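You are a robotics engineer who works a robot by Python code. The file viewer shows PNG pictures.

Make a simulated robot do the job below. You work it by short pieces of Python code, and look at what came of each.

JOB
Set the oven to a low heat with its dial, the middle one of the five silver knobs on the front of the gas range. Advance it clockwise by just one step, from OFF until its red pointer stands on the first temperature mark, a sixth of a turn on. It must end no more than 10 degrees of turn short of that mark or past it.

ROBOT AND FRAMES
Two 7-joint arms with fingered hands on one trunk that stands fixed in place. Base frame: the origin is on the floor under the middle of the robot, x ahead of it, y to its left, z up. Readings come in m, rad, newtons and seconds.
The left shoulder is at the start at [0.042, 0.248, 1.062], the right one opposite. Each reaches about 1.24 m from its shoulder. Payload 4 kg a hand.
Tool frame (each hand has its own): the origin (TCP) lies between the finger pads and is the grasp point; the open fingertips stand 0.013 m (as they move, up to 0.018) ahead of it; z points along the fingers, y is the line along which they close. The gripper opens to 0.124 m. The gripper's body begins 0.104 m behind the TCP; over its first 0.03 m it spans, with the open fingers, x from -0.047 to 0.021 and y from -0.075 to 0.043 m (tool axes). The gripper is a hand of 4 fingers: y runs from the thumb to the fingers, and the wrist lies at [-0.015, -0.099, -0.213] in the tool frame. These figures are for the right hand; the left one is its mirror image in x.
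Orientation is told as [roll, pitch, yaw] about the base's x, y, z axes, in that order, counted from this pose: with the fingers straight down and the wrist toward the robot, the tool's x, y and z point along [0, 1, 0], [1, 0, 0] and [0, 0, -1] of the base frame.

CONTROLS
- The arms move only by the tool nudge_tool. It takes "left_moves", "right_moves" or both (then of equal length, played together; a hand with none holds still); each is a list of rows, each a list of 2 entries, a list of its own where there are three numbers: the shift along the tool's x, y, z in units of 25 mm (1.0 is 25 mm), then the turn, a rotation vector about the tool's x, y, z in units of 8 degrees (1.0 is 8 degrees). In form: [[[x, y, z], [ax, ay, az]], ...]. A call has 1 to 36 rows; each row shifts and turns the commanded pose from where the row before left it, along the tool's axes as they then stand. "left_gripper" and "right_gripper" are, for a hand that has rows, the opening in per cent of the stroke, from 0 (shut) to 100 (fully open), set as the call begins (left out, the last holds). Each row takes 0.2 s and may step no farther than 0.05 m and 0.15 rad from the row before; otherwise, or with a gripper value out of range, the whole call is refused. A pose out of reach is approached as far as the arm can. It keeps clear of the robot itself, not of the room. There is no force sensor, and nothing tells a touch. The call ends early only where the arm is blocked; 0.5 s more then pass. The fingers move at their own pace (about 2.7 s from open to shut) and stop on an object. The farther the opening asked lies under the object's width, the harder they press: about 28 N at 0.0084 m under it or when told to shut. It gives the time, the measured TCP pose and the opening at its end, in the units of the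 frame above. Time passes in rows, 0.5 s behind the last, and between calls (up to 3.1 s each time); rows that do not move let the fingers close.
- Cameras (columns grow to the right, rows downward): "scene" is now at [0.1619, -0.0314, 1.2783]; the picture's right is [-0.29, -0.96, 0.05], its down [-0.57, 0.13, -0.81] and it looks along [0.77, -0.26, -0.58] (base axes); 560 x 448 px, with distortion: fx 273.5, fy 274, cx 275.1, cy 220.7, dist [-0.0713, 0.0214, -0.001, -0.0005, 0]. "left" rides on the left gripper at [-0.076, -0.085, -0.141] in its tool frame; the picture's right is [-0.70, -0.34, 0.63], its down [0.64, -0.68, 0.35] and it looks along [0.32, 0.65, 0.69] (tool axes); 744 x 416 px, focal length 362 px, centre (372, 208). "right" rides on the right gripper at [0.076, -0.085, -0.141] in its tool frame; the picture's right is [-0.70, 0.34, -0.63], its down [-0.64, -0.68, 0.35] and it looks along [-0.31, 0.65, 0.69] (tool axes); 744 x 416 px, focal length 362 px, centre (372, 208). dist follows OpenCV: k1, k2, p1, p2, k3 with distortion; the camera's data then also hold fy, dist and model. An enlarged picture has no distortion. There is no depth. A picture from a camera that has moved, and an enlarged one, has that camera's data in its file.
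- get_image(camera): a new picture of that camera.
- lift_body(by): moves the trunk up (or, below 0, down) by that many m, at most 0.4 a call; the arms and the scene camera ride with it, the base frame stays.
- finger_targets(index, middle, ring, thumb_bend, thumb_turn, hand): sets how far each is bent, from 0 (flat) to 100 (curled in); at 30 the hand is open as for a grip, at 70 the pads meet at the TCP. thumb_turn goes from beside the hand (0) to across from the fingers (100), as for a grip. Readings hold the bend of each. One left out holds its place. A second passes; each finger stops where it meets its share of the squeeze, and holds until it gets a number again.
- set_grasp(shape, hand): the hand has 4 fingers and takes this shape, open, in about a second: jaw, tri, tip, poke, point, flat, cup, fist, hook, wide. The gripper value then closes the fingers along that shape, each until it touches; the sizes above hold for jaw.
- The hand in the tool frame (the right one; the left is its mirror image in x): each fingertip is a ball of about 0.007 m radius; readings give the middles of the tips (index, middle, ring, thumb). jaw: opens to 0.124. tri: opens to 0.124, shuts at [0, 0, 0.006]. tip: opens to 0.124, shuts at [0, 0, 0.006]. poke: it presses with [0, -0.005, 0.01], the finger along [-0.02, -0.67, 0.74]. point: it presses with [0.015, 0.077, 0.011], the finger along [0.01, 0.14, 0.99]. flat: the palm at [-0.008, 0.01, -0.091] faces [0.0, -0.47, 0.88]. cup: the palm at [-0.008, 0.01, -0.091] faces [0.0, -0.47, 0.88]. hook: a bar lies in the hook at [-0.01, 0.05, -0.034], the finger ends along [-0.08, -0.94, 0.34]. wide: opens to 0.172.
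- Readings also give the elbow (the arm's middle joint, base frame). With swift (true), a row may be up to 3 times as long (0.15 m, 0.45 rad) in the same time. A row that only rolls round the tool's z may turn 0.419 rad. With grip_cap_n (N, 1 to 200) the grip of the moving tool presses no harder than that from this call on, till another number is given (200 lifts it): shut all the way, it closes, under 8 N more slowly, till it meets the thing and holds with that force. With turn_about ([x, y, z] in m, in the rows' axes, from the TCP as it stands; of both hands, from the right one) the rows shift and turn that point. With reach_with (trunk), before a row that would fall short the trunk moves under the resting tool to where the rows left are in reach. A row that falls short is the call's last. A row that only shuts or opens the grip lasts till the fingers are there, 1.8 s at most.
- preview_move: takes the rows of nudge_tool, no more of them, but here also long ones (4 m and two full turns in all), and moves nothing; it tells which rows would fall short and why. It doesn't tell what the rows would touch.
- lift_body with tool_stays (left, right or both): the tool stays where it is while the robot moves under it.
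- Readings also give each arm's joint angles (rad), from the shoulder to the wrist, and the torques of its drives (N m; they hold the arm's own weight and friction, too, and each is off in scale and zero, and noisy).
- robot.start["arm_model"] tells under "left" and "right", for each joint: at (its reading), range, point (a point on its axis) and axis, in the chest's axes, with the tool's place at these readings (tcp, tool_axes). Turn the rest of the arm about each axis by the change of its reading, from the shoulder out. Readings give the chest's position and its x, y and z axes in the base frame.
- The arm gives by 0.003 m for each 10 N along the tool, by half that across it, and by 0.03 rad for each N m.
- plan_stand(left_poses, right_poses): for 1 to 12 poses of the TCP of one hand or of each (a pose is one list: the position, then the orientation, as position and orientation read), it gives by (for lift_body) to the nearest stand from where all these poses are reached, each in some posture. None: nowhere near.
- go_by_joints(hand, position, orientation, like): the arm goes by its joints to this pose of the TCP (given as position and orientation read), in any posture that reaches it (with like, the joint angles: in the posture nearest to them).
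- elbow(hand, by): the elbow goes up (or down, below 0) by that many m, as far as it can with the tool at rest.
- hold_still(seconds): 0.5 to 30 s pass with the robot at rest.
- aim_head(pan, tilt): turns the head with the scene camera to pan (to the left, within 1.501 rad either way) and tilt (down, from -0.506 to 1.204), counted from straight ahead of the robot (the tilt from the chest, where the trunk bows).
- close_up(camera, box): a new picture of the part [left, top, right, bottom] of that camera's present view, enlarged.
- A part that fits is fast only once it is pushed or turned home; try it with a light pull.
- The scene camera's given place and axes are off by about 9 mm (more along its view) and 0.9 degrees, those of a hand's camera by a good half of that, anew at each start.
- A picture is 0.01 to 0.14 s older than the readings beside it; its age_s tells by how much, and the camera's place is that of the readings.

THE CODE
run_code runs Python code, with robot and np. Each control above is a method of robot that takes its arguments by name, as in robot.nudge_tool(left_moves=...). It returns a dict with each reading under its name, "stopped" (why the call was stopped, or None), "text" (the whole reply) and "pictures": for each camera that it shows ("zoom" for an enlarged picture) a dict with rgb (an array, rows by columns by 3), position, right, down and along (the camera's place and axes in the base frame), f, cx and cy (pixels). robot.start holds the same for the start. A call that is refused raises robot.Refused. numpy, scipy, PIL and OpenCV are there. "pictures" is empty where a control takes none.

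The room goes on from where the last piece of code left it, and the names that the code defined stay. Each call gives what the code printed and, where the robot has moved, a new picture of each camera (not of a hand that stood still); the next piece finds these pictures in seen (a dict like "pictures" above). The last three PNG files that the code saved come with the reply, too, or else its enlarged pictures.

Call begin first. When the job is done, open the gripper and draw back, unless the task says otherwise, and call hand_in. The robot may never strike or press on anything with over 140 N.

Request:
begin()

```text
The code runs in /workdir/runs/start0.
time: 0.0
left_position: [0.8204, 0.3113, 1.0495]
left_orientation: [0.001, 0.002, 0.001]
left_width: 0.1236
left_shape: jaw
left_bend: [30.0, 30.0, 30.0, 30.0, 98.0]
left_fingertips: [[-0.008, 0.0687, 0.0048], [0.0086, 0.0688, 0.0045], [0.0266, 0.0702, 0.0002], [-0.0004, -0.0686, 0.0013]]
left_joint angles: [1.323, 0.614, -0.497, 1.717, 0.787, -1.874, 0.517]
left_joint torques: [38.42, 9.03, 8.11, 3.66, -0.13, 0.32, -0.36]
left_elbow: [0.4541, 0.532, 0.9202]
right_position: [0.6361, -0.3996, 0.9712]
right_orientation: [0.001, 0.001, 0.0]
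right_width: 0.1239
right_shape: jaw
right_bend: [30.0, 30.0, 30.0, 30.0, 98.0]
right_fingertips: [[0.008, 0.07, 0.005], [-0.0093, 0.0689, 0.0046], [-0.0254, 0.0708, 0.0004], [0.0006, -0.0688, 0.0013]]
right_joint angles: [1.007, 1.093, -0.398, 2.175, 1.091, -1.703, 0.716]
right_joint torques: [28.32, 22.84, 13.69, 0.67, -0.29, 0.8, -0.04]
right_elbow: [0.2525, -0.7025, 0.9193]
trunk travel left (down, up): [-0.225, 0.253]
chest position: [0.0078, -0.0013, 1.0632]
chest axes: [[0.9874, 0.0002, -0.1582], [0.0, 1.0, 0.0011], [0.1582, -0.0011, 0.9874]]
head pan, tilt: [-0.297, 0.468]
at 0 s; pictures: scene, right, left
```

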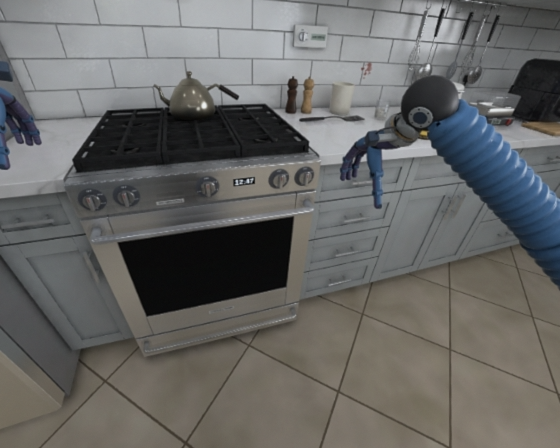

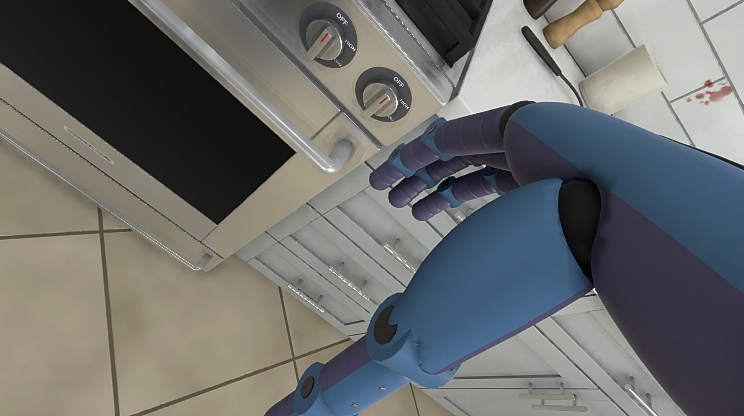

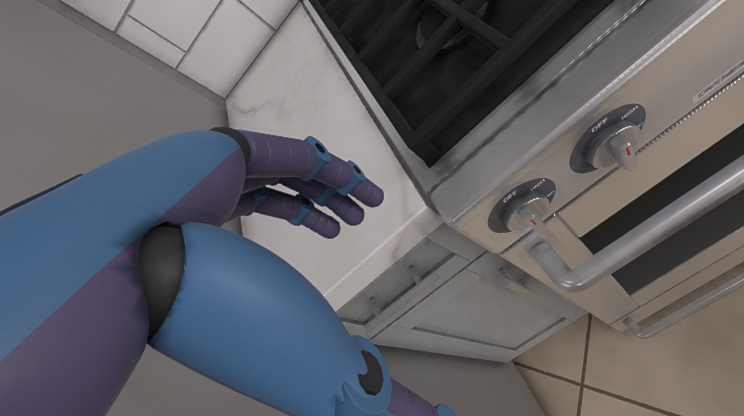

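```python
import json
from PIL import Image
print(robot.start.keys())
for k,v in robot.start['pictures'].items():
    print(k,{a:b for a,b in v.items() if a!='rgb'})
print(robot.start['arm_model'])
r=robot.close_up(camera='scene',box=[178,163,238,211])
z=r['pictures']['zoom']; print({a:b for a,b in z.items() if a!='rgb'}, z['rgb'].shape)
Image.fromarray(z['rgb']).save('z1.png')
r=robot.close_up(camera='scene',box=[60,110,330,326])
z2=r['pictures']['zoom']
Image.fromarray(z2['rgb']).save('z2.png')
```

```text
dict_keys(['stopped', 'text', 'time', 'left_position', 'left_orientation', 'left_width', 'left_shape', 'left_bend', 'left_fingertips', 'left_joint angles', 'left_joint torques', 'left_elbow', 'right_position', 'right_orientation', 'right_width', 'right_shape', 'right_bend', 'right_fingertips', 'right_joint angles', 'right_joint torques', 'right_elbow', 'trunk travel left (down, up)', 'chest position', 'chest axes', 'head pan, tilt', 'pictures', 'arm_model'])
scene {'position': array([ 0.1619, -0.0314,  1.2783]), 'right': array([-0.288 , -0.9566,  0.0451]), 'down': array([-0.5672,  0.1325, -0.8128]), 'along': array([ 0.7716, -0.2597, -0.5808]), 'f': 273.5, 'cx': 275.1, 'cy': 220.7, 'fy': 274.0, 'dist': array([-0.0713,  0.0214, -0.001 , -0.0005,  0.    ]), 'model': 'radial', 'age_s': 0.084}
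right {'position': array([ 0.5517, -0.324 ,  1.1133]), 'right': array([ 0.3387, -0.6967,  0.6323]), 'down': array([-0.6816, -0.645 , -0.3456]), 'along': array([ 0.6486, -0.3139, -0.6933]), 'f': 362.3, 'cx': 372.0, 'cy': 208.0, 'age_s': 0.083}
left {'position': array([0.736 , 0.234 , 1.1912]), 'right': array([-0.3368, -0.6956, -0.6346]), 'down': array([-0.6828,  0.6445, -0.344 ]), 'along': array([ 0.6483,  0.3175, -0.692 ]), 'f': 362.3, 'cx': 372.0, 'cy': 208.0, 'age_s': 0.079}
{'left': {'at': [1.32261, 0.61366, -0.49812, 1.71775, 0.78732, -1.87413, 0.51609], 'range': [[-1.15192, 2.96706], [-0.40143, 2.56563], [-2.56563, 2.56563], [0.03491, 2.51327], [-2.86234, 2.86234], [-2.00713, 2.00713], [-3.00197, 3.00197]], 'point': [[0.0341, 0.1639, 0.0012], [0.0342, 0.2492, 0.0011], [0.158, 0.339, -0.0297], [0.4644, 0.5342, -0.0727], [0.5504, 0.4808, 0.0484], [0.6669, 0.3274, 0.3119], [0.7067, 0.3273, 0.2739]], 'axis': [[-0.0002, -1.0, 0.0011], [0.2405, 0.001, 0.9707], [-0.7937, -0.5755, 0.1972], [0.376, -0.7189, -0.5847], [-0.3569, 0.47, -0.8073], [-0.3405, -0.8702, -0.356], [-0.7236, 0.0007, 0.6903]], 'slides': [False, False, False, False, False, False, False], 'tcp': [0.7993, 0.3122, 0.1176], 'tool_axes': [[-0.0001, 1.0, -0.0012], [0.9867, 0.0003, 0.1625], [0.1625, -0.0012, -0.9867]]}, 'right': {'at': [1.00636, 1.09188, -0.39794, 2.17451, 1.09135, -1.70327, 0.71576], 'range': [[-1.15192, 2.96706], [-0.40143, 2.56563], [-2.56563, 2.56563], [0.03491, 2.51327], [-2.86234, 2.86234], [-2.00713, 2.00713], [-3.00197, 3.00197]], 'point': [[0.0341, -0.1616, 0.0015], [0.0341, -0.2469, 0.0016], [0.095, -0.3854, -0.0364], [0.2656, -0.702, -0.1031], [0.3583, -0.625, -0.0011], [0.4957, -0.4124, 0.205], [0.5354, -0.4124, 0.167]], 'axis': [[-0.0002, -1.0, 0.0011], [-0.5305, -0.0008, -0.8477],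 [0.3904, -0.8879, -0.2435], [-0.488, -0.4238, 0.763], [0.421, 0.6514, 0.6312], [0.4533, -0.7538, 0.4757], [0.7231, -0.001, -0.6907]], 'slides': [False, False, False, False, False, False, False], 'tcp': [0.628, -0.3976, 0.0106], 'tool_axes': [[-0.0001, 1.0, -0.0015], [0.9868, 0.0003, 0.1618], [0.1618, -0.0015, -0.9868]]}}
{'position': array([ 0.1619, -0.0314,  1.2783]), 'right': array([-0.288 , -0.9566,  0.0451]), 'down': array([-0.5672,  0.1325, -0.8128]), 'along': array([ 0.7716, -0.2597, -0.5808]), 'f': 2507.8, 'cx': 900.2, 'cy': 533.8, 'age_s': 0.084} (445, 560, 3)
at 0 s; pictures: z1.png, z2.png
```

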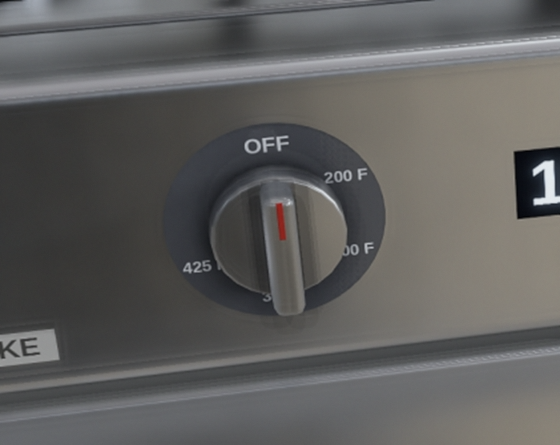

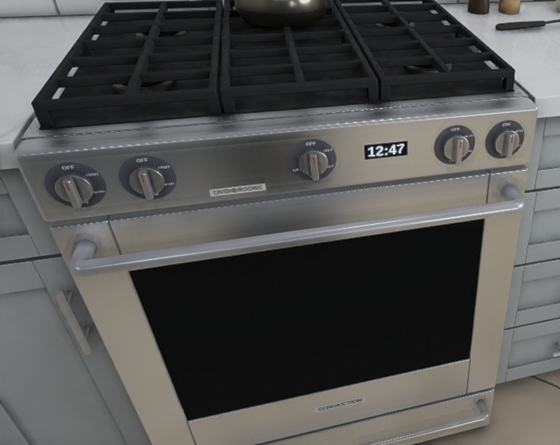

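```python
import cv2
from scipy.spatial.transform import Rotation as Rot
def ray(p,u,v):
    if 'dist' in p and p['dist'] is not None:
        K=np.array([[p['f'],0,p['cx']],[0,p.get('fy',p['f']),p['cy']],[0,0,1]])
        x,y=cv2.undistortPoints(np.array([[[u,v]]],float),K,np.array(p['dist']))[0,0]
    else:
        x=(u-p['cx'])/p['f']; y=(v-p['cy'])/p.get('fy',p['f'])
    d=p['along']+x*p['right']+y*p['down']
    return np.array(p['position']),d/np.linalg.norm(d)
def tri(rays):
    A=np.zeros((3,3));b=np.zeros(3)
    for o,d in rays:
        M=np.eye(3)-np.outer(d,d);A+=M;b+=M@o
    X=np.linalg.solve(A,b)
    return X,[float(np.linalg.norm(np.cross(X-o,d))) for o,d in rays]
def proj(p,X):
    d=np.array(X)-p['position']; z=d@p['along']; x=d@p['right']/z; y=d@p['down']/z
    if 'dist' in p:
        k1,k2,p1,p2,k3=p['dist']; r2=x*x+y*y; s=1+k1*r2+k2*r2*r2+k3*r2**3
        x,y=x*s+2*p1*x*y+p2*(r2+2*x*x), y*s+p1*(r2+2*y*y)+2*p2*x*y
    return np.array([p['cx']+p['f']*x,p['cy']+p.get('fy',p['f'])*y])
def zoom(cam,box,name=None):
    z=robot.close_up(camera=cam,box=[int(b) for b in box])['pictures']['zoom']
    if name: Image.fromarray(z['rgb']).save(name)
    return z
zr=zoom('right',[260,0,475,130])
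zl=zoom('left',[465,95,700,245])
zs1=zoom('scene',[72,175,147,225])
zs2=zoom('scene',[255,155,325,205])
print([z['rgb'].shape for z in (zr,zl,zs1,zs2)])
Image.fromarray(zr['rgb']).save('a.png');Image.fromarray(zl['rgb']).save('b.png')
Image.fromarray(np.vstack([zs1['rgb'],zs2['rgb']])).save('c.png')
```

```text
[(416, 744, 3), (416, 744, 3), (445, 560, 3), (445, 560, 3)]
at 0 s; pictures: a.png, b.png, c.png
```

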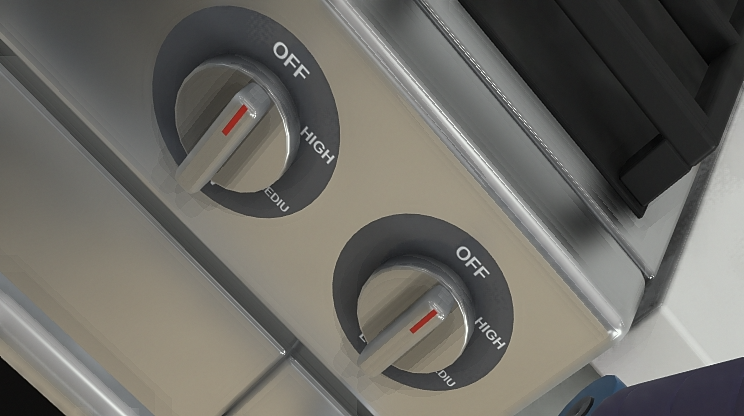

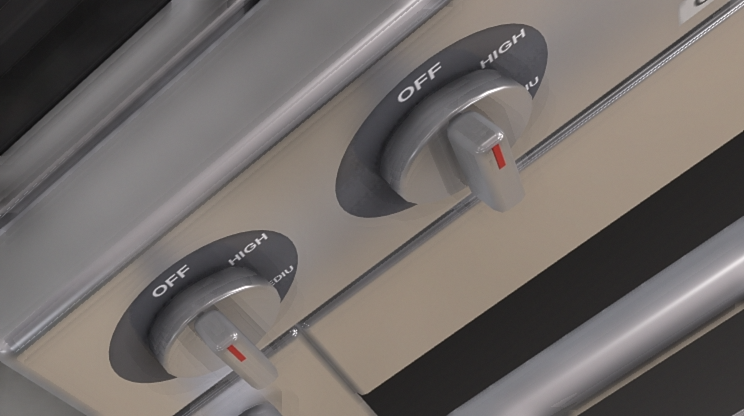

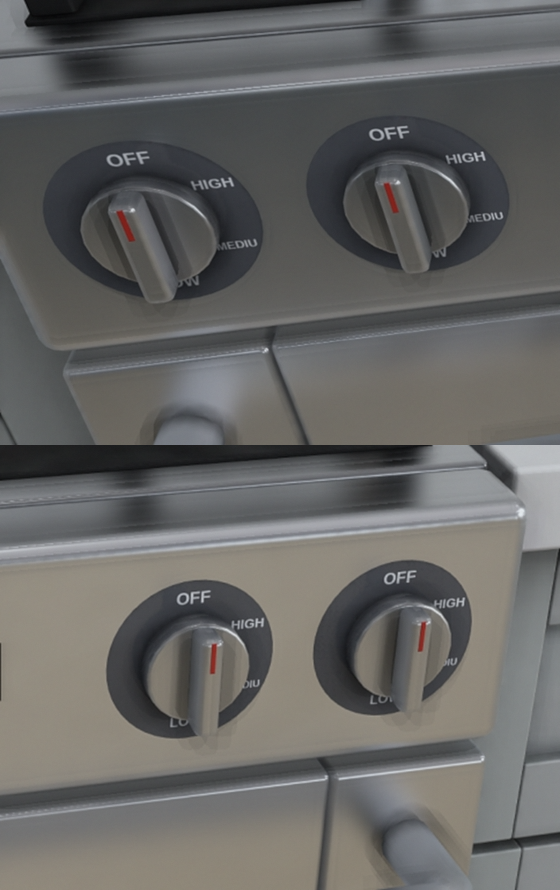

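```python
P={}
P['off1']=tri([ray(zs1,128,158),ray(zl,171,282)])
P['off2']=tri([ray(zs1,389,133),ray(zl,419,83)])
P['red1']=tri([ray(zs1,126,226),ray(zl,236,353)])
P['red2']=tri([ray(zs1,391,198),ray(zl,498,156)])
P['hi1']=tri([ray(zs1,212,183),ray(zl,248,249)])
P['hi2']=tri([ray(zs1,465,158),ray(zl,502,48)])
P['off4']=tri([ray(zs2,193,598-445),ray(zr,291,61)])
P['off5']=tri([ray(zs2,400,578-445),ray(zr,473,263)])
P['red4']=tri([ray(zs2,213,659-445),ray(zr,235,120)])
P['red5']=tri([ray(zs2,421,636-445),ray(zr,424,321)])
P['hi4']=tri([ray(zs2,247,624-445),ray(zr,317,146)])
P['hi5']=tri([ray(zs2,449,603-445),ray(zr,490,333)])
for k,v in P.items(): print(k,v[0].round(4),np.round(v[1],4))
```

```text
off1 [0.8995 0.2471 0.9088] [0.0037 0.0037]
off2 [0.9006 0.1611 0.9084] [0.0019 0.0019]
red1 [0.8761 0.2473 0.8931] [0.0039 0.0039]
red2 [0.8764 0.1607 0.8935] [0.0022 0.0022]
hi1 [0.8999 0.2239 0.895 ] [0.0034 0.0034]
hi2 [0.901  0.1378 0.8944] [0.0018 0.0018]
off4 [ 0.9257 -0.2933  0.8976] [0.0007 0.0007]
off5 [ 0.922  -0.3815  0.9001] [0.0006 0.0006]
red4 [ 0.8981 -0.2937  0.8842] [0.0005 0.0005]
red5 [ 0.8949 -0.3814  0.8871] [0.0006 0.0006]
hi4 [ 0.9247 -0.3171  0.8841] [0.0008 0.0008]
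hi5 [ 0.9198 -0.4042  0.8878] [0.0007 0.0007]
at 0 s; pictures: none, as the robot has not moved
```

```python
S=robot.start['pictures']
print('handle L corner',tri([ray(z2,80,265),ray(S['left'],570,281)]))
print('handle R corner',tri([ray(z2,518,205),ray(S['right'],329,166)]))
def hitx(r,x): o,d=r; return o+d*(x-o[0])/d[0]
for x in (0.90,0.91,0.92): print(x,hitx(ray(z,274,220),x),hitx(ray(z,266,145),x))
R0=np.array([[0,1,0],[1,0,0],[0,0,-1]],float).T
def R_of(o): return Rot.from_euler('xyz',o).as_matrix()@R0
def o_of(R): return Rot.from_matrix(R@R0.T).as_euler('xyz')
RL=np.array([[0,0,-1],[0,1,0],[1,0,0]],float).T
RR=np.array([[0,0,1],[0,-1,0],[1,0,0]],float).T
def rx(a): return Rot.from_rotvec([np.radians(a),0,0]).as_matrix()
K=np.array([0.885,-0.066,0.875])
for nm,Rb in (('left',RL),('right',RR)):
    poses=[list(K-[0.12,0,0])+list(o_of(Rb))]+[list(K)+list(o_of(rx(a)@Rb)) for a in (0,30,60,70)]
    print(nm,np.round(poses,3))
    print(robot.plan_stand(**{nm+'_poses':[[float(x) for x in p] for p in poses]}))
```

```text
handle L corner (array([0.85491763, 0.26254929, 0.78130469]), [0.004142371018790615, 0.004142371018790776])
handle R corner (array([ 0.8741753 , -0.39804591,  0.77059682]), [0.0008999154297327433, 0.0008999154297329023])
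0.9 [ 0.9        -0.06159896  0.88252429] [ 0.9        -0.06174099  0.90924422]
0.91 [ 0.91       -0.06200811  0.8771622 ] [ 0.91       -0.06215206  0.90424414]
0.92 [ 0.92       -0.06241725  0.87180011] [ 0.92       -0.06256313  0.89924407]
left [[ 0.765 -0.066  0.875 -1.571  0.     1.571]
 [ 0.885 -0.066  0.875 -1.571  0.     1.571]
 [ 0.885 -0.066  0.875 -1.571 -0.524  1.571]
 [ 0.885 -0.066  0.875 -1.571 -1.047  1.571]
 [ 0.885 -0.066  0.875 -1.571 -1.222  1.571]]
{'stopped': None, 'text': 'by: -0.1', 'by': -0.1, 'pictures': {}}
right [[ 0.765 -0.066  0.875  1.571  0.    -1.571]
 [ 0.885 -0.066  0.875  1.571  0.    -1.571]
 [ 0.885 -0.066  0.875  1.571  0.524 -1.571]
 [ 0.885 -0.066  0.875  1.571  1.047 -1.571]
 [ 0.885 -0.066  0.875  1.571  1.222 -1.571]]
{'stopped': None, 'text': 'by: 0.0', 'by': 0.0, 'pictures': {}}
at 0 s; pictures: scene
```

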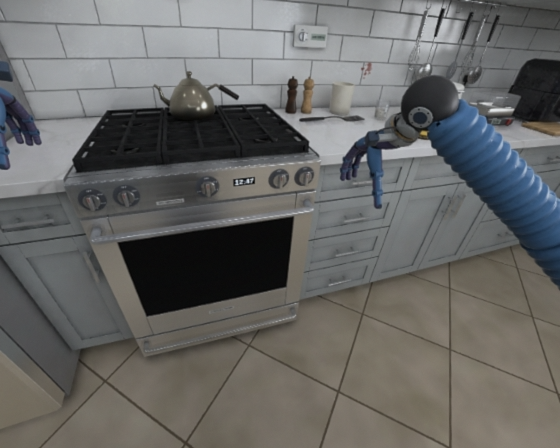

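```python
last=dict(robot.start)
def pose(h): return np.array(last[h+'_position']),R_of(last[h+'_orientation'])
def rows_to(p0,Ra,p1,Rb,step=0.03,astep=0.12,nmin=1):
    rv=Rot.from_matrix(Ra.T@Rb).as_rotvec()
    n=int(max(nmin,np.ceil(np.linalg.norm(p1-p0)/step),np.ceil(np.linalg.norm(rv)/astep)))
    rows=[];R=Ra.copy()
    for i in range(n):
        d=R.T@(p1-p0)/n
        rows.append([[float(x) for x in d/0.025],[float(x) for x in np.degrees(rv/n)/8]])
        R=R@Rot.from_rotvec(rv/n).as_matrix()
    return rows
def show(r,h='right'):
    global last
    last.update({k:v for k,v in r.items() if k!='pictures'})
    print('stopped',r.get('stopped'))
    for k in ('position','orientation','width','bend','fingertips','joint angles','joint torques','elbow'):
        print(' ',k,r.get(h+'_'+k))
    print('  chest',r.get('chest position'))
p0,Ra=pose('right')
pre=np.array([0.73,-0.064,0.877])
rows=rows_to(p0,Ra,pre,RR)
more=rows_to(pre,RR,np.array([0.89,-0.064,0.877]),RR,step=0.05)+[[[0,0,0],[0,0,3]]]*3
print(len(rows))
print(robot.preview_move(right_moves=rows+more)['text'])
```

```text
18
right hand would fall short: row 25 (row 25: the arm would meet the robot's body; short by 0.0 m and 0.122 rad; another posture of the arm reaches the last pose; with reach_with the robot looks for a place from which the rows are in reach)
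right fingertips at the last pose, as now bent (base frame): [[0.893, -0.092, 0.815], [0.893, -0.076, 0.81], [0.888, -0.06, 0.803], [0.889, -0.042, 0.944]]
at 0 s; pictures: scene
```

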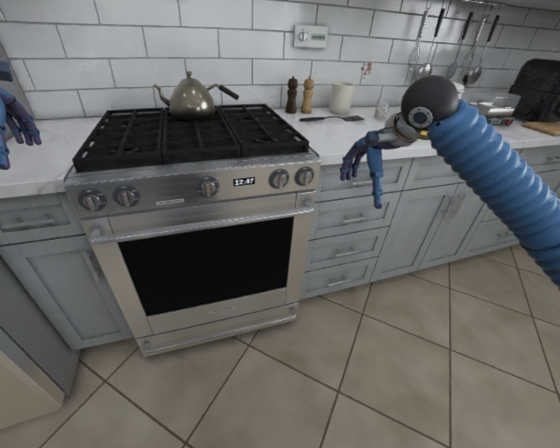

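```python
def ry(a): return Rot.from_rotvec([0,np.radians(a),0]).as_matrix()
def rz(a): return Rot.from_rotvec([0,0,np.radians(a)]).as_matrix()
def turn_rows(R,deg,n):
    ax=R.T@np.array([1.,0,0])
    return [[[0,0,0],[float(x) for x in ax*deg/n/8]] for _ in range(n)]
G=np.array([0.89,-0.064,0.877])
for h,Rb in (('right',RR),('left',RL)):
    for t in (0,12,25):
        R=ry(t)@Rb
        p0,Ra=pose(h)
        a=rows_to(p0,Ra,pre,R,step=0.1,astep=0.4); b=rows_to(pre,R,G,R,step=0.2); c=turn_rows(R,90,9)
        print(h,t,len(a),len(b),robot.preview_move(**{h+'_moves':a+b+c})['text'].split('\n')[0])
```

```text
right 0 6 1 right hand would fall short: row 14, 15, 16 (row 14: the arm would meet the robot's body; short by 0.0 m and 0.07 rad; another posture of the arm reaches the last pose; with reach_with the robot looks for a place from which the rows are in reach)
right 12 5 1 every row is in reach
right 25 5 1 every row is in reach
left 0 6 1 every row is in reach
left 12 5 1 every row is in reach
left 25 5 1 every row is in reach
at 0 s; pictures: scene
```

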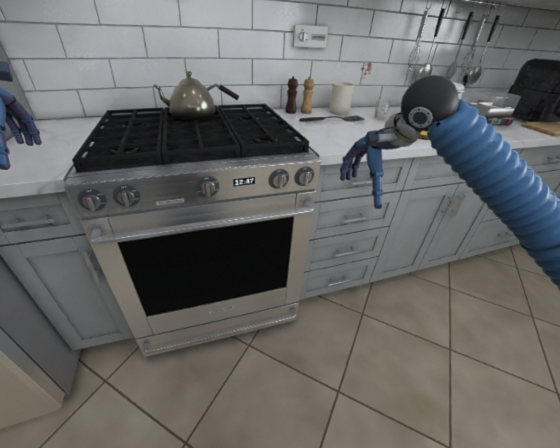

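```python
p0,Ra=pose('left')
w=np.array([0.72,0.27,1.05])
rows=rows_to(p0,Ra,w,Ra)+rows_to(w,Ra,pre,RL,step=0.025,astep=0.1)
print(len(rows)); print(robot.preview_move(left_moves=rows)['text'])
r=robot.nudge_tool(left_moves=rows); show(r,'left')
```

```text
25
every row is in reach
left fingertips at the last pose, as now bent (base frame): [[0.735, 0.004, 0.887], [0.735, 0.004, 0.87], [0.73, 0.005, 0.853], [0.731, -0.134, 0.879]]
stopped None
  position [0.7298, -0.0652, 0.8791]
  orientation [-1.575, 0.004, 1.57]
  width 0.1236
  bend [30.0, 30.0, 30.0, 30.0, 98.0]
  fingertips [[-0.008, 0.0687, 0.0048], [0.0086, 0.0688, 0.0045], [0.0266, 0.0702, 0.0002], [-0.0004, -0.0686, 0.0013]]
  joint angles [0.745, 0.023, -0.974, 1.871, -1.143, -1.819, 2.574]
  joint torques [28.31, -14.2, 5.21, 9.01, -0.65, 0.33, -0.39]
  elbow [0.3501, 0.2311, 0.6418]
  chest [0.0075, -0.004, 1.065]
at 6 s; pictures: scene, left
```

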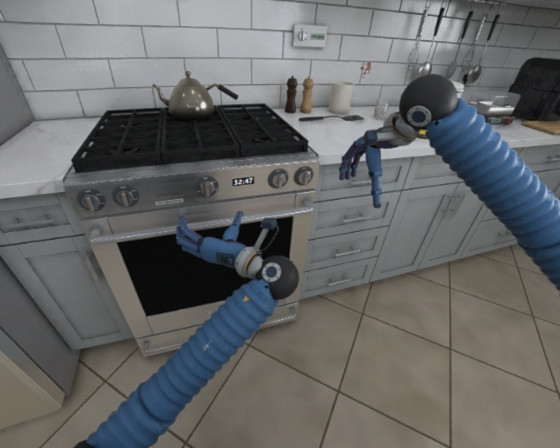

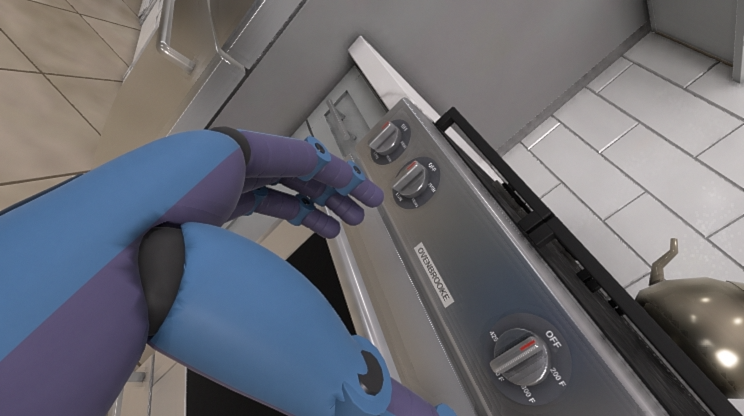

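```python
def zoom_at(cam,X,half,name=None):
    p=robot.get_image(camera=cam)['pictures'][cam]
    u,v=proj(p,X); H,W=p['rgb'].shape[:2]
    hw=half*W/H
    u=np.clip(u,hw,W-hw); v=np.clip(v,half,H-half)
    return zoom(cam,[u-hw,v-half,u+hw,v+half],name)
def go(h,p,R,step=0.025,astep=0.1,nmin=1,**kw):
    p0,Ra=pose(h)
    r=robot.nudge_tool(**{h+'_moves':rows_to(p0,Ra,np.array(p,float),R,step,astep,nmin)},**kw); show(r,h); return r
D=np.array([0.9,-0.063,0.877])
vA=zoom_at('left',D,60,'a.png')
vA2=zoom('left',[320,110,490,215])
go('left',[0.76,-0.15,0.89],RL)
vB=zoom_at('left',D,60,'b.png')
go('left',[0.76,-0.10,0.80],RL) if False else None
go('left',[0.80,-0.064,0.877],RL)
vC=zoom_at('left',D,70,'c.png')
```

```text
stopped None
  position [0.7614, -0.1494, 0.89]
  orientation [-1.571, 0.0, 1.572]
  width 0.1236
  bend [30.0, 30.0, 30.0, 30.0, 98.0]
  fingertips [[-0.008, 0.0687, 0.0048], [0.0086, 0.0688, 0.0045], [0.0266, 0.0702, 0.0002], [-0.0004, -0.0686, 0.0013]]
  joint angles [0.941, -0.056, -1.121, 1.667, -1.005, -1.955, 2.686]
  joint torques [31.99, -16.71, 6.91, 8.63, -0.7, 0.26, -0.42]
  elbow [0.416, 0.1879, 0.7072]
  chest [0.0085, -0.0038, 1.0658]
stopped None
  position [0.7999, -0.0637, 0.8766]
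  orientation [-1.568, 0.0, 1.571]
  width 0.1236
  bend [30.0, 30.0, 30.0, 30.0, 98.0]
  fingertips [[-0.008, 0.0687, 0.0048], [0.0086, 0.0688, 0.0045], [0.0266, 0.0702, 0.0002], [-0.0004, -0.0686, 0.0013]]
  joint angles [0.841, 0.035, -0.963, 1.735, -1.035, -1.784, 2.651]
  joint torques [31.65, -14.16, 5.68, 9.13, -0.92, 0.15, -0.37]
  elbow [0.3874, 0.2359, 0.6714]
  chest [0.0075, -0.0031, 1.0658]
at 9 s; pictures: scene, left, a.png, b.png, c.png
```

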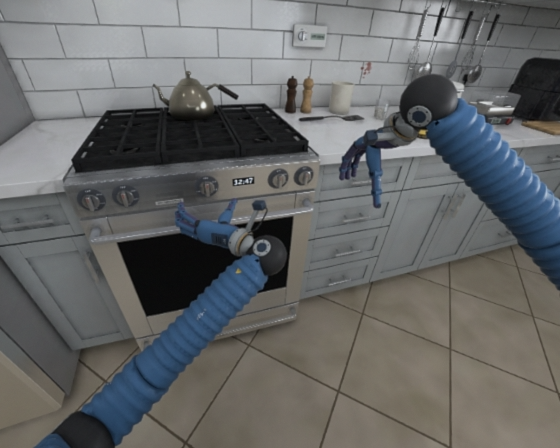

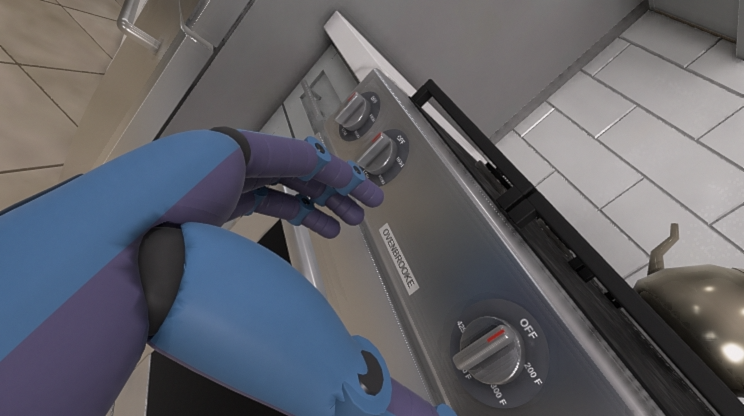

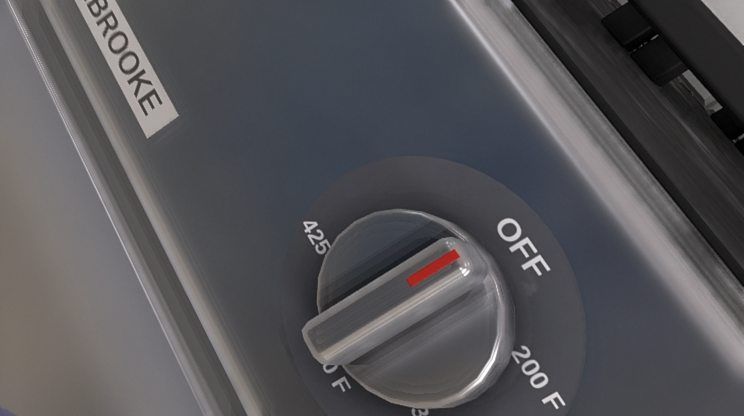

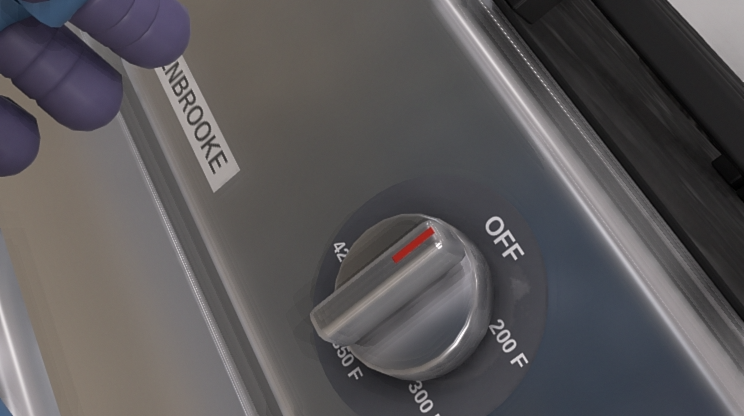

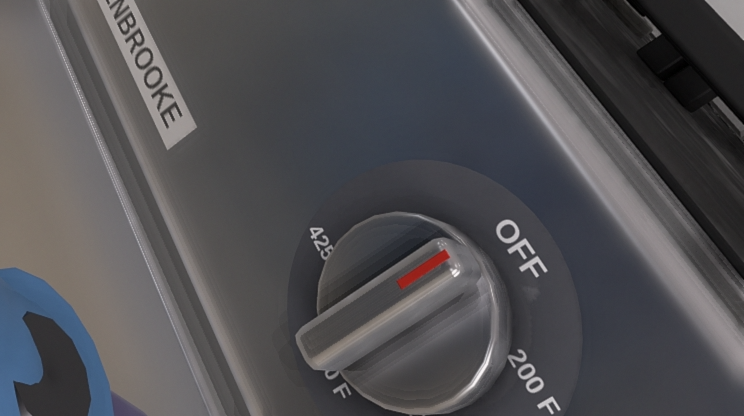

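```python
def red(p,box=None):
    im=p['rgb'].astype(int); m=(im[...,0]>1.7*im[...,1])&(im[...,0]>1.7*im[...,2])&(im[...,0]>80)
    if box is not None:
        mm=np.zeros_like(m); mm[box[1]:box[3],box[0]:box[2]]=1; m&=mm
    n,lab,st,c=cv2.connectedComponentsWithStats(m.astype(np.uint8))
    i=1+np.argmax(st[1:,4]); ys,xs=np.nonzero(lab==i)
    return np.c_[xs,ys]+0.5
cs=[red(p).mean(0) for p in (vA,vB,vC,z)]
print(cs)
print('red',tri([ray(p,*c) for p,c in zip((vA,vB,vC),cs)]))
print('red+scene',tri([ray(p,*c) for p,c in zip((vA,vB,vC,z),cs)]))
print('OFF',tri([ray(vA,523,249),ray(vB,504,239),ray(vC,521,250)]))
print('200F',tri([ray(vA,538,378),ray(vB,509,343),ray(vC,533,383)]))
print('plate top',tri([ray(vA,179,116),ray(vB,240,169),ray(vC,197,126)]))
print('plate bot',tri([ray(vA,147,139),ray(vB,214,193),ray(vC,166,151)]))
print('bar bottom',tri([ray(vA,307,338),ray(vB,313,322),ray(vC,299,345)]))
Image.fromarray(vA2['rgb']).save('a.png')
```

```text
[array([432.79126214, 268.2184466 ]), array([412.8164557 , 245.33544304]), array([423.06597774, 269.47138315]), array([281.04545455, 221.79752066])]
red (array([ 0.89554966, -0.08095993,  0.88182632]), [0.0004816686379439118, 0.00036231893483651764, 0.0008250775674737901])
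red+scene (array([ 0.92115022, -0.07008837,  0.87369996]), [0.0055431289933544755, 0.003021354898507404, 0.0033690049260160482, 0.006266263002286716])
OFF (array([ 0.9217191 , -0.08164352,  0.89609977]), [0.0004270009138785973, 0.0004260827507269744, 0.0008520418502252777])
200F (array([ 0.92145539, -0.10520216,  0.88199608]), [0.00048379845611730773, 0.000548124435018766, 0.0010258277915038225])
plate top (array([ 0.92158196, -0.00747115,  0.83869384]), [0.00024854311908815605, 0.000572856338786379, 0.0008116612826389295])
plate bot (array([ 0.92214742, -0.00732652,  0.82637814]), [0.00041022877067969763, 0.0008020360868291362, 0.0011479100974816866])
bar bottom (array([ 0.89752457, -0.07913528,  0.84704431]), [0.0007556697818936565, 0.0003460142060468238, 0.000960815882768331])
at 9 s; pictures: a.png
```

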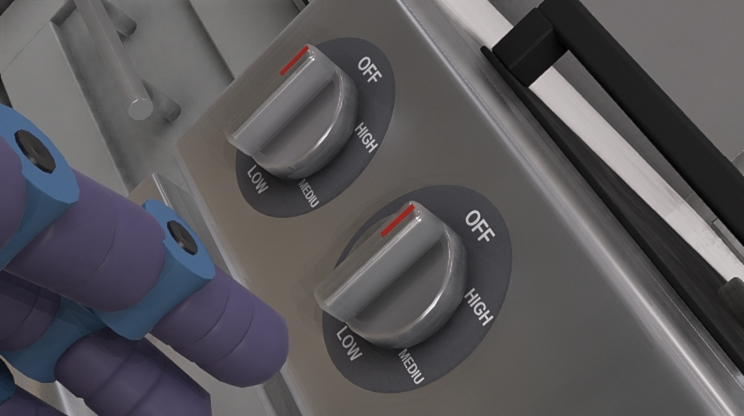

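```python
D=np.array([0.91,-0.081,0.872])
go('left',[0.81,-0.06,0.869],rx(45)@RL)
vD=zoom_at('left',D,80,'a.png')
go('left',[0.81,-0.07,0.89],rx(90)@RL)
vE=zoom_at('left',D,80,'b.png')
go('left',[0.81,-0.09,0.89],rz(-20)@ry(20)@rx(20)@RL) if False else None
p0,Ra=pose('left')
print(robot.preview_move(left_moves=rows_to(p0,Ra,np.array([0.82,-0.09,0.90]),rz(-25)@ry(20)@RL))['text'])
```

```text
stopped None
  position [0.8096, -0.0597, 0.8693]
  orientation [-1.57, -0.787, 1.572]
  width 0.1236
  bend [30.0, 30.0, 30.0, 30.0, 98.0]
  fingertips [[-0.008, 0.0687, 0.0048], [0.0086, 0.0688, 0.0045], [0.0266, 0.0702, 0.0002], [-0.0004, -0.0686, 0.0013]]
  joint angles [0.974, 0.22, -1.216, 1.705, -1.192, -1.655, 2.203]
  joint torques [33.5, -5.85, 8.97, 8.11, -0.72, -0.01, -0.33]
  elbow [0.4292, 0.3296, 0.7205]
  chest [0.0089, -0.0033, 1.0659]
stopped None
  position [0.8098, -0.071, 0.8891]
  orientation [-2.798, -1.569, 2.799]
  width 0.1236
  bend [30.0, 30.0, 30.0, 30.0, 98.0]
  fingertips [[-0.008, 0.0687, 0.0048], [0.0086, 0.0688, 0.0045], [0.0266, 0.0702, 0.0002], [-0.0004, -0.0686, 0.0013]]
  joint angles [1.155, 0.386, -1.428, 1.794, -1.189, -1.386, 1.677]
  joint torques [35.23, -1.61, 10.74, 5.95, -0.65, -0.27, -0.23]
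  elbow [0.4624, 0.4116, 0.7988]
  chest [0.0091, -0.0028, 1.0655]
every row is in reach
left fingertips at the last pose, as now bent (base frame): [[0.856, -0.03, 0.907], [0.851, -0.028, 0.891], [0.841, -0.022, 0.876], [0.791, -0.152, 0.901]]
at 13 s; pictures: scene, left, a.png, b.png
```

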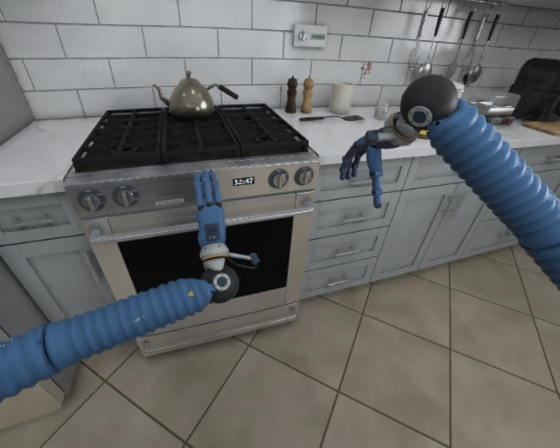

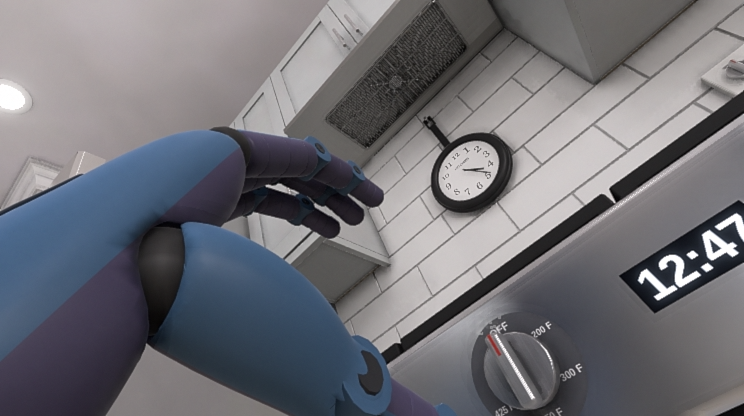

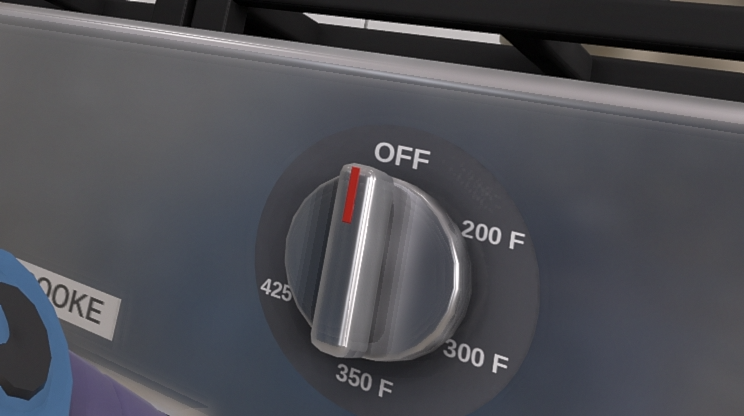

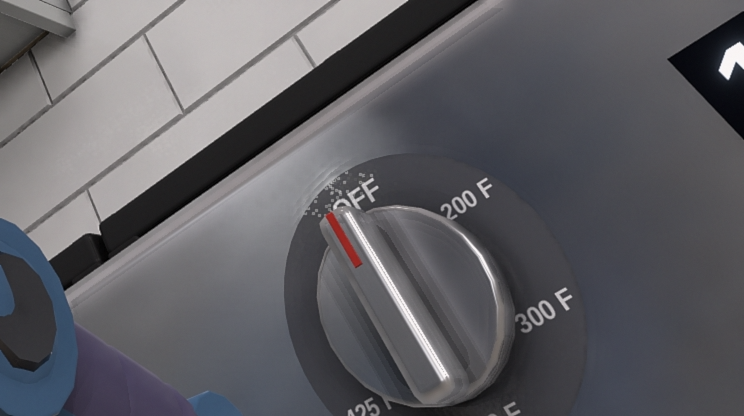

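```python
go('left',[0.815,-0.09,0.90],rz(-20)@ry(25)@rx(10)@RL)
vF=zoom_at('left',D,80,'a.png')
```

```text
stopped None
  position [0.8143, -0.0885, 0.9005]
  orientation [-1.124, -0.162, 1.143]
  width 0.1236
  bend [30.0, 30.0, 30.0, 30.0, 98.0]
  fingertips [[-0.008, 0.0687, 0.0048], [0.0086, 0.0688, 0.0045], [0.0266, 0.0702, 0.0002], [-0.0004, -0.0686, 0.0013]]
  joint angles [0.902, 0.068, -0.853, 1.871, -0.574, -1.66, 2.087]
  joint torques [33.71, -9.88, 6.04, 8.16, -0.81, 0.22, -0.4]
  elbow [0.4155, 0.257, 0.6975]
  chest [0.0088, -0.0038, 1.0661]
at 17 s; pictures: scene, left, a.png
```

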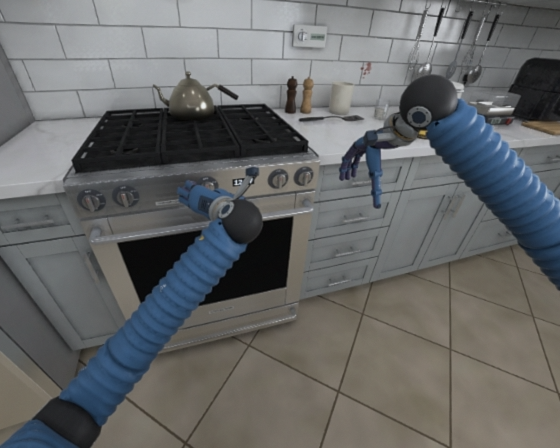

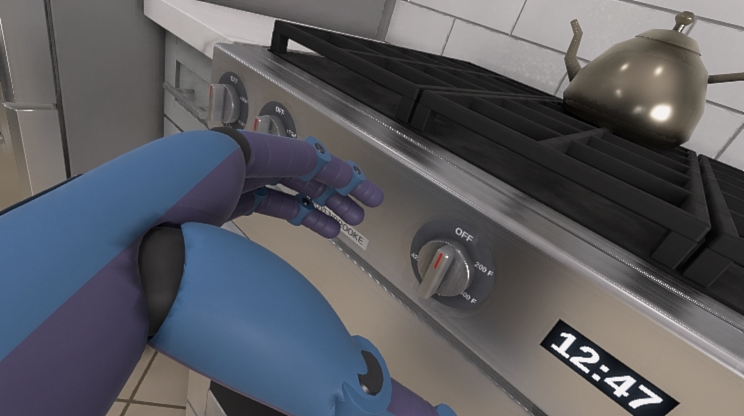

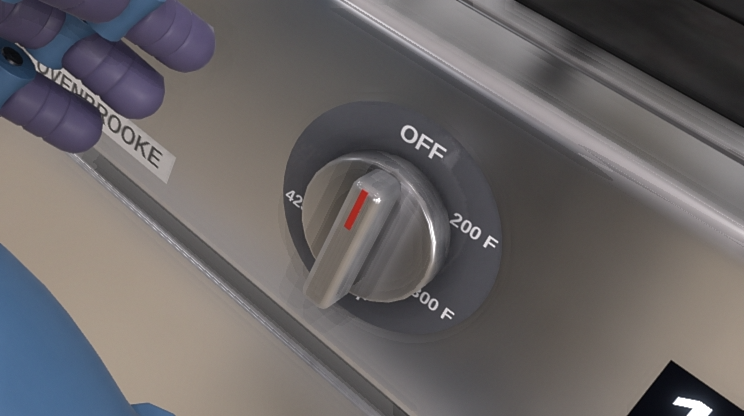

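```python
from scipy.optimize import least_squares
V=dict(A=vA,B=vB,C=vC,D=vD,E=vE,F=vF,A2=vA2,L0=zl)
obs=[('red',k,red(V[k]).mean(0)) for k in 'ABCDEF']
obs+=[('off',k,uv) for k,uv in dict(A=(523,249),B=(504,239),C=(521,250),D=(402,156),E=(356,196),F=(423,143)).items()]
obs+=[('200',k,uv) for k,uv in dict(A=(538,378),B=(509,343),C=(533,383),D=(493,235),E=(467,199),F=(474,231)).items()]
obs+=[('pt',k,uv) for k,uv in dict(A=(179,116),B=(240,169),C=(197,126),D=(121,299),F=(176,157)).items()]
obs+=[('pb',k,uv) for k,uv in dict(A=(147,139),B=(214,193),C=(166,151),D=(112,341),F=(166,183)).items()]
obs+=[('300',k,uv) for k,uv in dict(D=(476,356),E=(544,311)).items()]
obs+=[('disp',k,uv) for k,uv in dict(E=(667,59),F=(671,360)).items()]
obs+=[('off1','A2',(369,70)),('off1','L0',(171,282)),('off2','A2',(479,227)),('off2','L0',(419,83)),('hi1','A2',(366,137)),('hi1','L0',(248,249)),('hi2','A2',(478,307)),('hi2','L0',(502,48))]
names=sorted({o[0] for o in obs})
def corr(p,d):
    M=np.c_[p['right'],p['down'],p['along']]
    M2=M@Rot.from_rotvec(d[3:6]).as_matrix()
    q=dict(p); q['position']=p['position']+M@d[:3]; q['right'],q['down'],q['along']=M2.T
    return q
X0=np.array([tri([ray(V[k],*uv) for n2,k,uv in obs if n2==n])[0] for n in names])
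def res(x):
    d=x[:6];X=dict(zip(names,x[6:].reshape(-1,3)));out=[]
    for n,k,uv in obs:
        q=corr(V[k],d); dist=(X[n]-q['position'])@q['along']
        out+=list((proj(q,X[n])-uv)/q['f']*dist/0.0007)
    return np.r_[out,d[:3]/0.004,d[3:]/0.007]
s=least_squares(res,np.r_[np.zeros(6),X0.ravel()])
dL=s.x[:6]; XX=dict(zip(names,s.x[6:].reshape(-1,3)))
cov=np.linalg.inv(s.jac.T@s.jac); sd=np.sqrt(np.diag(cov))
print('delta',dL.round(4),sd[:6].round(4),'rms',np.sqrt(np.mean(s.fun**2)))
for i,n in enumerate(names): print(n,XX[n].round(4),X0[i].round(4),sd[6+3*i:9+3*i].round(4))
```

```text
delta [-0.005  -0.0039  0.0066 -0.     -0.0116 -0.0038] [0.0011 0.001  0.0009 0.0031 0.0033 0.0028] rms 0.49992162726139605
200 [ 0.922  -0.0941  0.8765] [ 0.9395 -0.1002  0.8741] [0.0012 0.0004 0.0004]
300 [ 0.9278 -0.0925  0.849 ] [ 0.9657 -0.0916  0.8428] [0.0044 0.0011 0.0006]
disp [ 0.9225 -0.1499  0.8787] [ 0.9373 -0.1587  0.8715] [0.0014 0.0006 0.0006]
hi1 [0.9245 0.226  0.8767] [0.9176 0.2153 0.8814] [0.001  0.0008 0.0013]
hi2 [0.9246 0.1361 0.8766] [0.9172 0.1255 0.8803] [0.001  0.0007 0.0011]
off [ 0.9211 -0.0706  0.8907] [ 0.939  -0.0752  0.8893] [0.0012 0.0004 0.0004]
off1 [0.9245 0.2503 0.8907] [0.9179 0.2394 0.8955] [0.001  0.0009 0.0014]
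off2 [0.9247 0.1603 0.8906] [0.9176 0.1497 0.8942] [0.001  0.0007 0.0011]
pb [0.9207 0.0035 0.8205] [ 0.9283 -0.0036  0.821 ] [0.0015 0.001  0.0008]
pt [0.9203 0.0034 0.8327] [ 0.9281 -0.0036  0.8334] [0.0015 0.001  0.0007]
red [ 0.8952 -0.0702  0.8764] [ 0.9108 -0.0747  0.8742] [0.0011 0.0005 0.0004]
at 17 s; pictures: none, as the robot has not moved
```

```python
C=np.array([0.9213,-0.0704,0.8632])
def circ(x,r,n=60): return [np.array([x,C[1]-r*np.sin(t),C[2]+r*np.cos(t)]) for t in np.linspace(0,2*np.pi,n)]
def overlay(p,d,ang=0,xb=0.910,hw=0.0055,hl=0.021):
    q=corr(p,d); im=np.ascontiguousarray(p['rgb']).copy()
    def pl(pts,c): cv2.polylines(im,[np.round([proj(q,X) for X in pts]).astype(np.int32)],False,c,1,cv2.LINE_AA)
    pl(circ(C[0],0.0345),(0,255,0)); pl(circ(xb,0.021),(255,255,0))
    Rr=rx(ang)
    for x,c in ((0.8952,(0,255,255)),(xb,(255,0,255))):
        pl([np.array([x,C[1],C[2]])+Rr@np.array([0,a*hw,b*hl]) for a,b in ((1,1),(1,-1),(-1,-1),(-1,1),(1,1))],c)
    return im
Image.fromarray(overlay(vD,dL)).save('a.png');Image.fromarray(overlay(vF,dL)).save('b.png');Image.fromarray(overlay(vB,dL)).save('c.png')
```

```text
at 17 s; pictures: a.png, b.png, c.png
```

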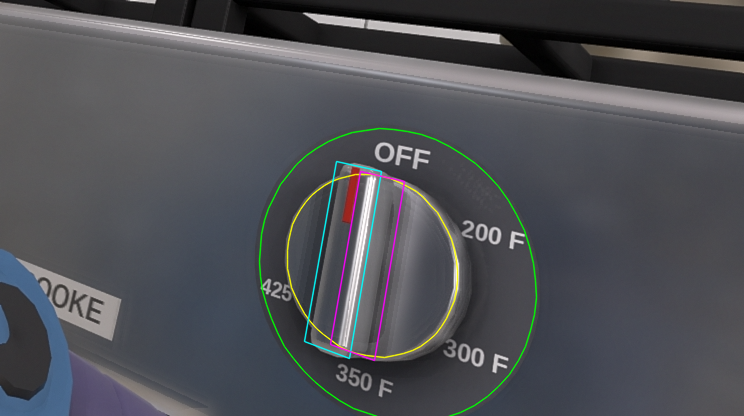

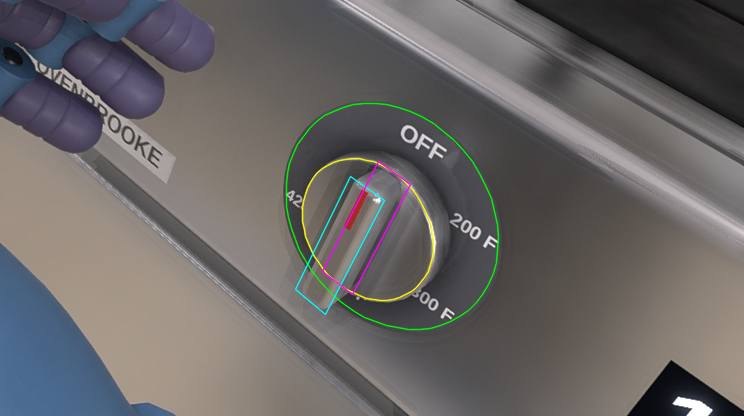

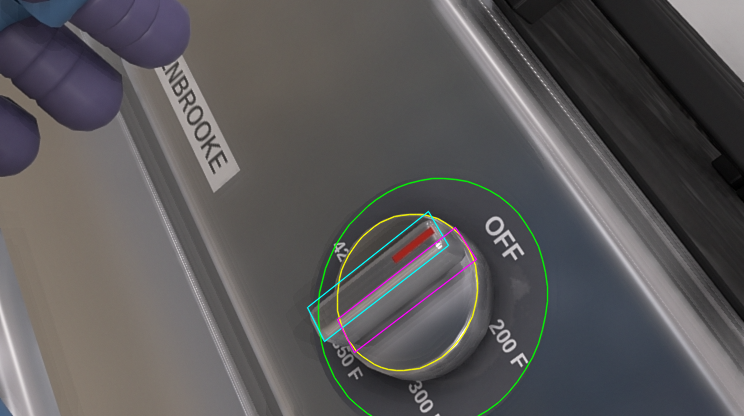

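```python
go('left',[0.84,C[1],C[2]],RL)
r=robot.set_grasp(shape='tri',hand='left'); show(r,'left')
Z=[[0,0,0],[0,0,0]]
for g in (30,20,10):
    r=robot.nudge_tool(left_moves=[Z]*3,left_gripper=g); show(r,'left')
r=robot.nudge_tool(left_moves=[Z]*3,left_gripper=24); show(r,'left')
```

```text
stopped None
  position [0.841, -0.0725, 0.8638]
  orientation [-1.577, 0.005, 1.567]
  width 0.1236
  bend [30.0, 30.0, 30.0, 30.0, 98.0]
  fingertips [[-0.008, 0.0687, 0.0048], [0.0086, 0.0688, 0.0045], [0.0266, 0.0702, 0.0002], [-0.0004, -0.0686, 0.0013]]
  joint angles [0.838, -0.014, -0.908, 1.616, -1.052, -1.688, 2.705]
  joint torques [32.59, -15.35, 5.6, 10.14, -0.81, 0.17, -0.44]
  elbow [0.3886, 0.21, 0.677]
  chest [0.0076, -0.0044, 1.0663]
stopped None
  position [0.8408, -0.0726, 0.8639]
  orientation [-1.575, 0.005, 1.567]
  width 0.124
  bend [30.0, 30.0, 92.0, 30.0, 98.0]
  fingertips [[-0.0095, 0.0689, 0.0056], [0.0086, 0.0688, 0.0045], [0.0233, -0.0112, -0.0603], [-0.0004, -0.0686, 0.0013]]
  joint angles [0.838, -0.014, -0.908, 1.616, -1.052, -1.688, 2.702]
  joint torques [33.21, -15.14, 5.26, 10.18, -0.78, 0.17, -0.4]
  elbow [0.3886, 0.21, 0.677]
  chest [0.0076, -0.0044, 1.0663]
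stopped None
  position [0.8408, -0.0725, 0.8639]
  orientation [-1.575, 0.003, 1.567]
  width 0.037
  bend [58.0, 58.0, 95.0, 58.0, 100.0]
  fingertips [[-0.0082, 0.0251, 0.006], [0.0088, 0.0253, 0.006], [0.0246, -0.0099, -0.0675], [0.0001, -0.026, 0.007]]
  joint angles [0.838, -0.014, -0.908, 1.616, -1.052, -1.688, 2.702]
  joint torques [33.08, -15.32, 5.43, 9.98, -0.9, 0.18, -0.4]
  elbow [0.3886, 0.21, 0.677]
  chest [0.0076, -0.0044, 1.0663]
stopped None
  position [0.8408, -0.0725, 0.864]
  orientation [-1.575, 0.003, 1.567]
  width 0.0254
  bend [62.0, 62.0, 95.0, 62.0, 100.0]
  fingertips [[-0.008, 0.0194, 0.0052], [0.0087, 0.0203, 0.005], [0.0246, -0.0099, -0.0675], [0.0002, -0.0208, 0.0066]]
  joint angles [0.838, -0.014, -0.908, 1.616, -1.052, -1.688, 2.702]
  joint torques [32.72, -14.87, 5.45, 10.08, -0.85, 0.17, -0.39]
  elbow [0.3886, 0.21, 0.677]
  chest [0.0076, -0.0044, 1.0663]
stopped None
  position [0.8408, -0.0725, 0.864]
  orientation [-1.575, 0.003, 1.567]
  width 0.0125
  bend [66.0, 66.0, 95.0, 66.0, 100.0]
  fingertips [[-0.0081, 0.0136, 0.0051], [0.0091, 0.013, 0.0037], [0.0246, -0.0099, -0.0675], [-0.0003, -0.0133, 0.007]]
  joint angles [0.838, -0.014, -0.908, 1.616, -1.052, -1.688, 2.702]
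  joint torques [32.9, -14.9, 5.3, 10.05, -0.89, 0.19, -0.39]
  elbow [0.3886, 0.21, 0.677]
  chest [0.0076, -0.0044, 1.0663]
stopped None
  position [0.8408, -0.0725, 0.8639]
  orientation [-1.575, 0.003, 1.567]
  width 0.0298
  bend [61.0, 60.0, 95.0, 61.0, 100.0]
  fingertips [[-0.0079, 0.0218, 0.0057], [0.0089, 0.022, 0.0042], [0.0246, -0.0099, -0.0675], [0.0001, -0.0217, 0.0064]]
  joint angles [0.838, -0.014, -0.908, 1.616, -1.052, -1.688, 2.702]
  joint torques [32.97, -14.82, 5.37, 9.8, -0.86, 0.18, -0.39]
  elbow [0.3886, 0.21, 0.677]
  chest [0.0076, -0.0044, 1.0663]
at 26 s; pictures: scene, left
```

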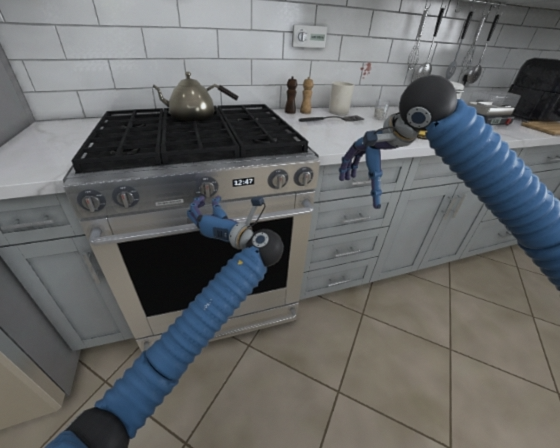

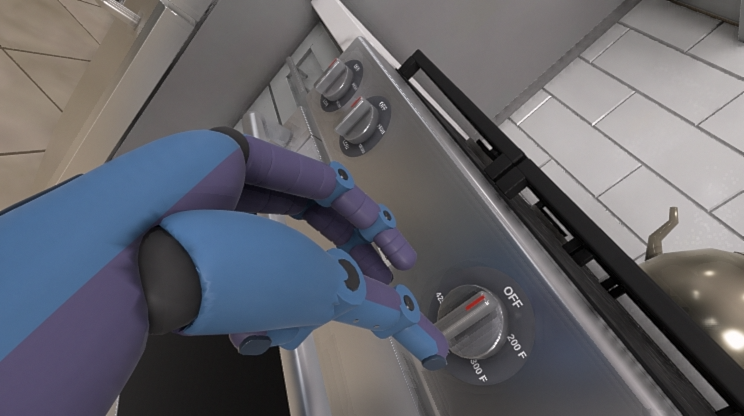

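```python
go('left',[0.872,C[1],C[2]],RL,step=0.012)
def tips(h='left'):
    p,R=pose(h); return np.array([p+R@np.array(t) for t in last[h+'_fingertips']])
print(tips().round(4))
def check(name,ang=0,half=85):
    p=zoom_at('left',C-[0.025,0,0],half)
    im=overlay(p,dL,ang); q=corr(p,dL)
    for t in tips()[[0,1,3]]:
        u=proj(q,t); rr=q['f']*0.007/((t-q['position'])@q['along'])
        cv2.circle(im,tuple(int(round(x)) for x in u),int(rr),(255,128,0),1,cv2.LINE_AA)
    Image.fromarray(im).save(name); return p
pp=check('a.png')
```

```text
stopped None
  position [0.8719, -0.0683, 0.8619]
  orientation [-1.576, 0.004, 1.576]
  width 0.0298
  bend [61.0, 60.0, 95.0, 61.0, 100.0]
  fingertips [[-0.0079, 0.0218, 0.0057], [0.0089, 0.022, 0.0042], [0.0246, -0.0099, -0.0675], [0.0001, -0.0217, 0.0064]]
  joint angles [0.873, -0.024, -0.89, 1.539, -1.033, -1.658, 2.733]
  joint torques [34.64, -15.66, 5.41, 10.31, -0.8, 0.22, -0.43]
  elbow [0.3988, 0.2086, 0.6842]
  chest [0.008, -0.0044, 1.0658]
[[ 0.8774 -0.0464  0.8697]
 [ 0.876  -0.0463  0.8529]
 [ 0.8046 -0.0787  0.837 ]
 [ 0.8784 -0.09    0.8619]]
at 27 s; pictures: scene, left, a.png
```

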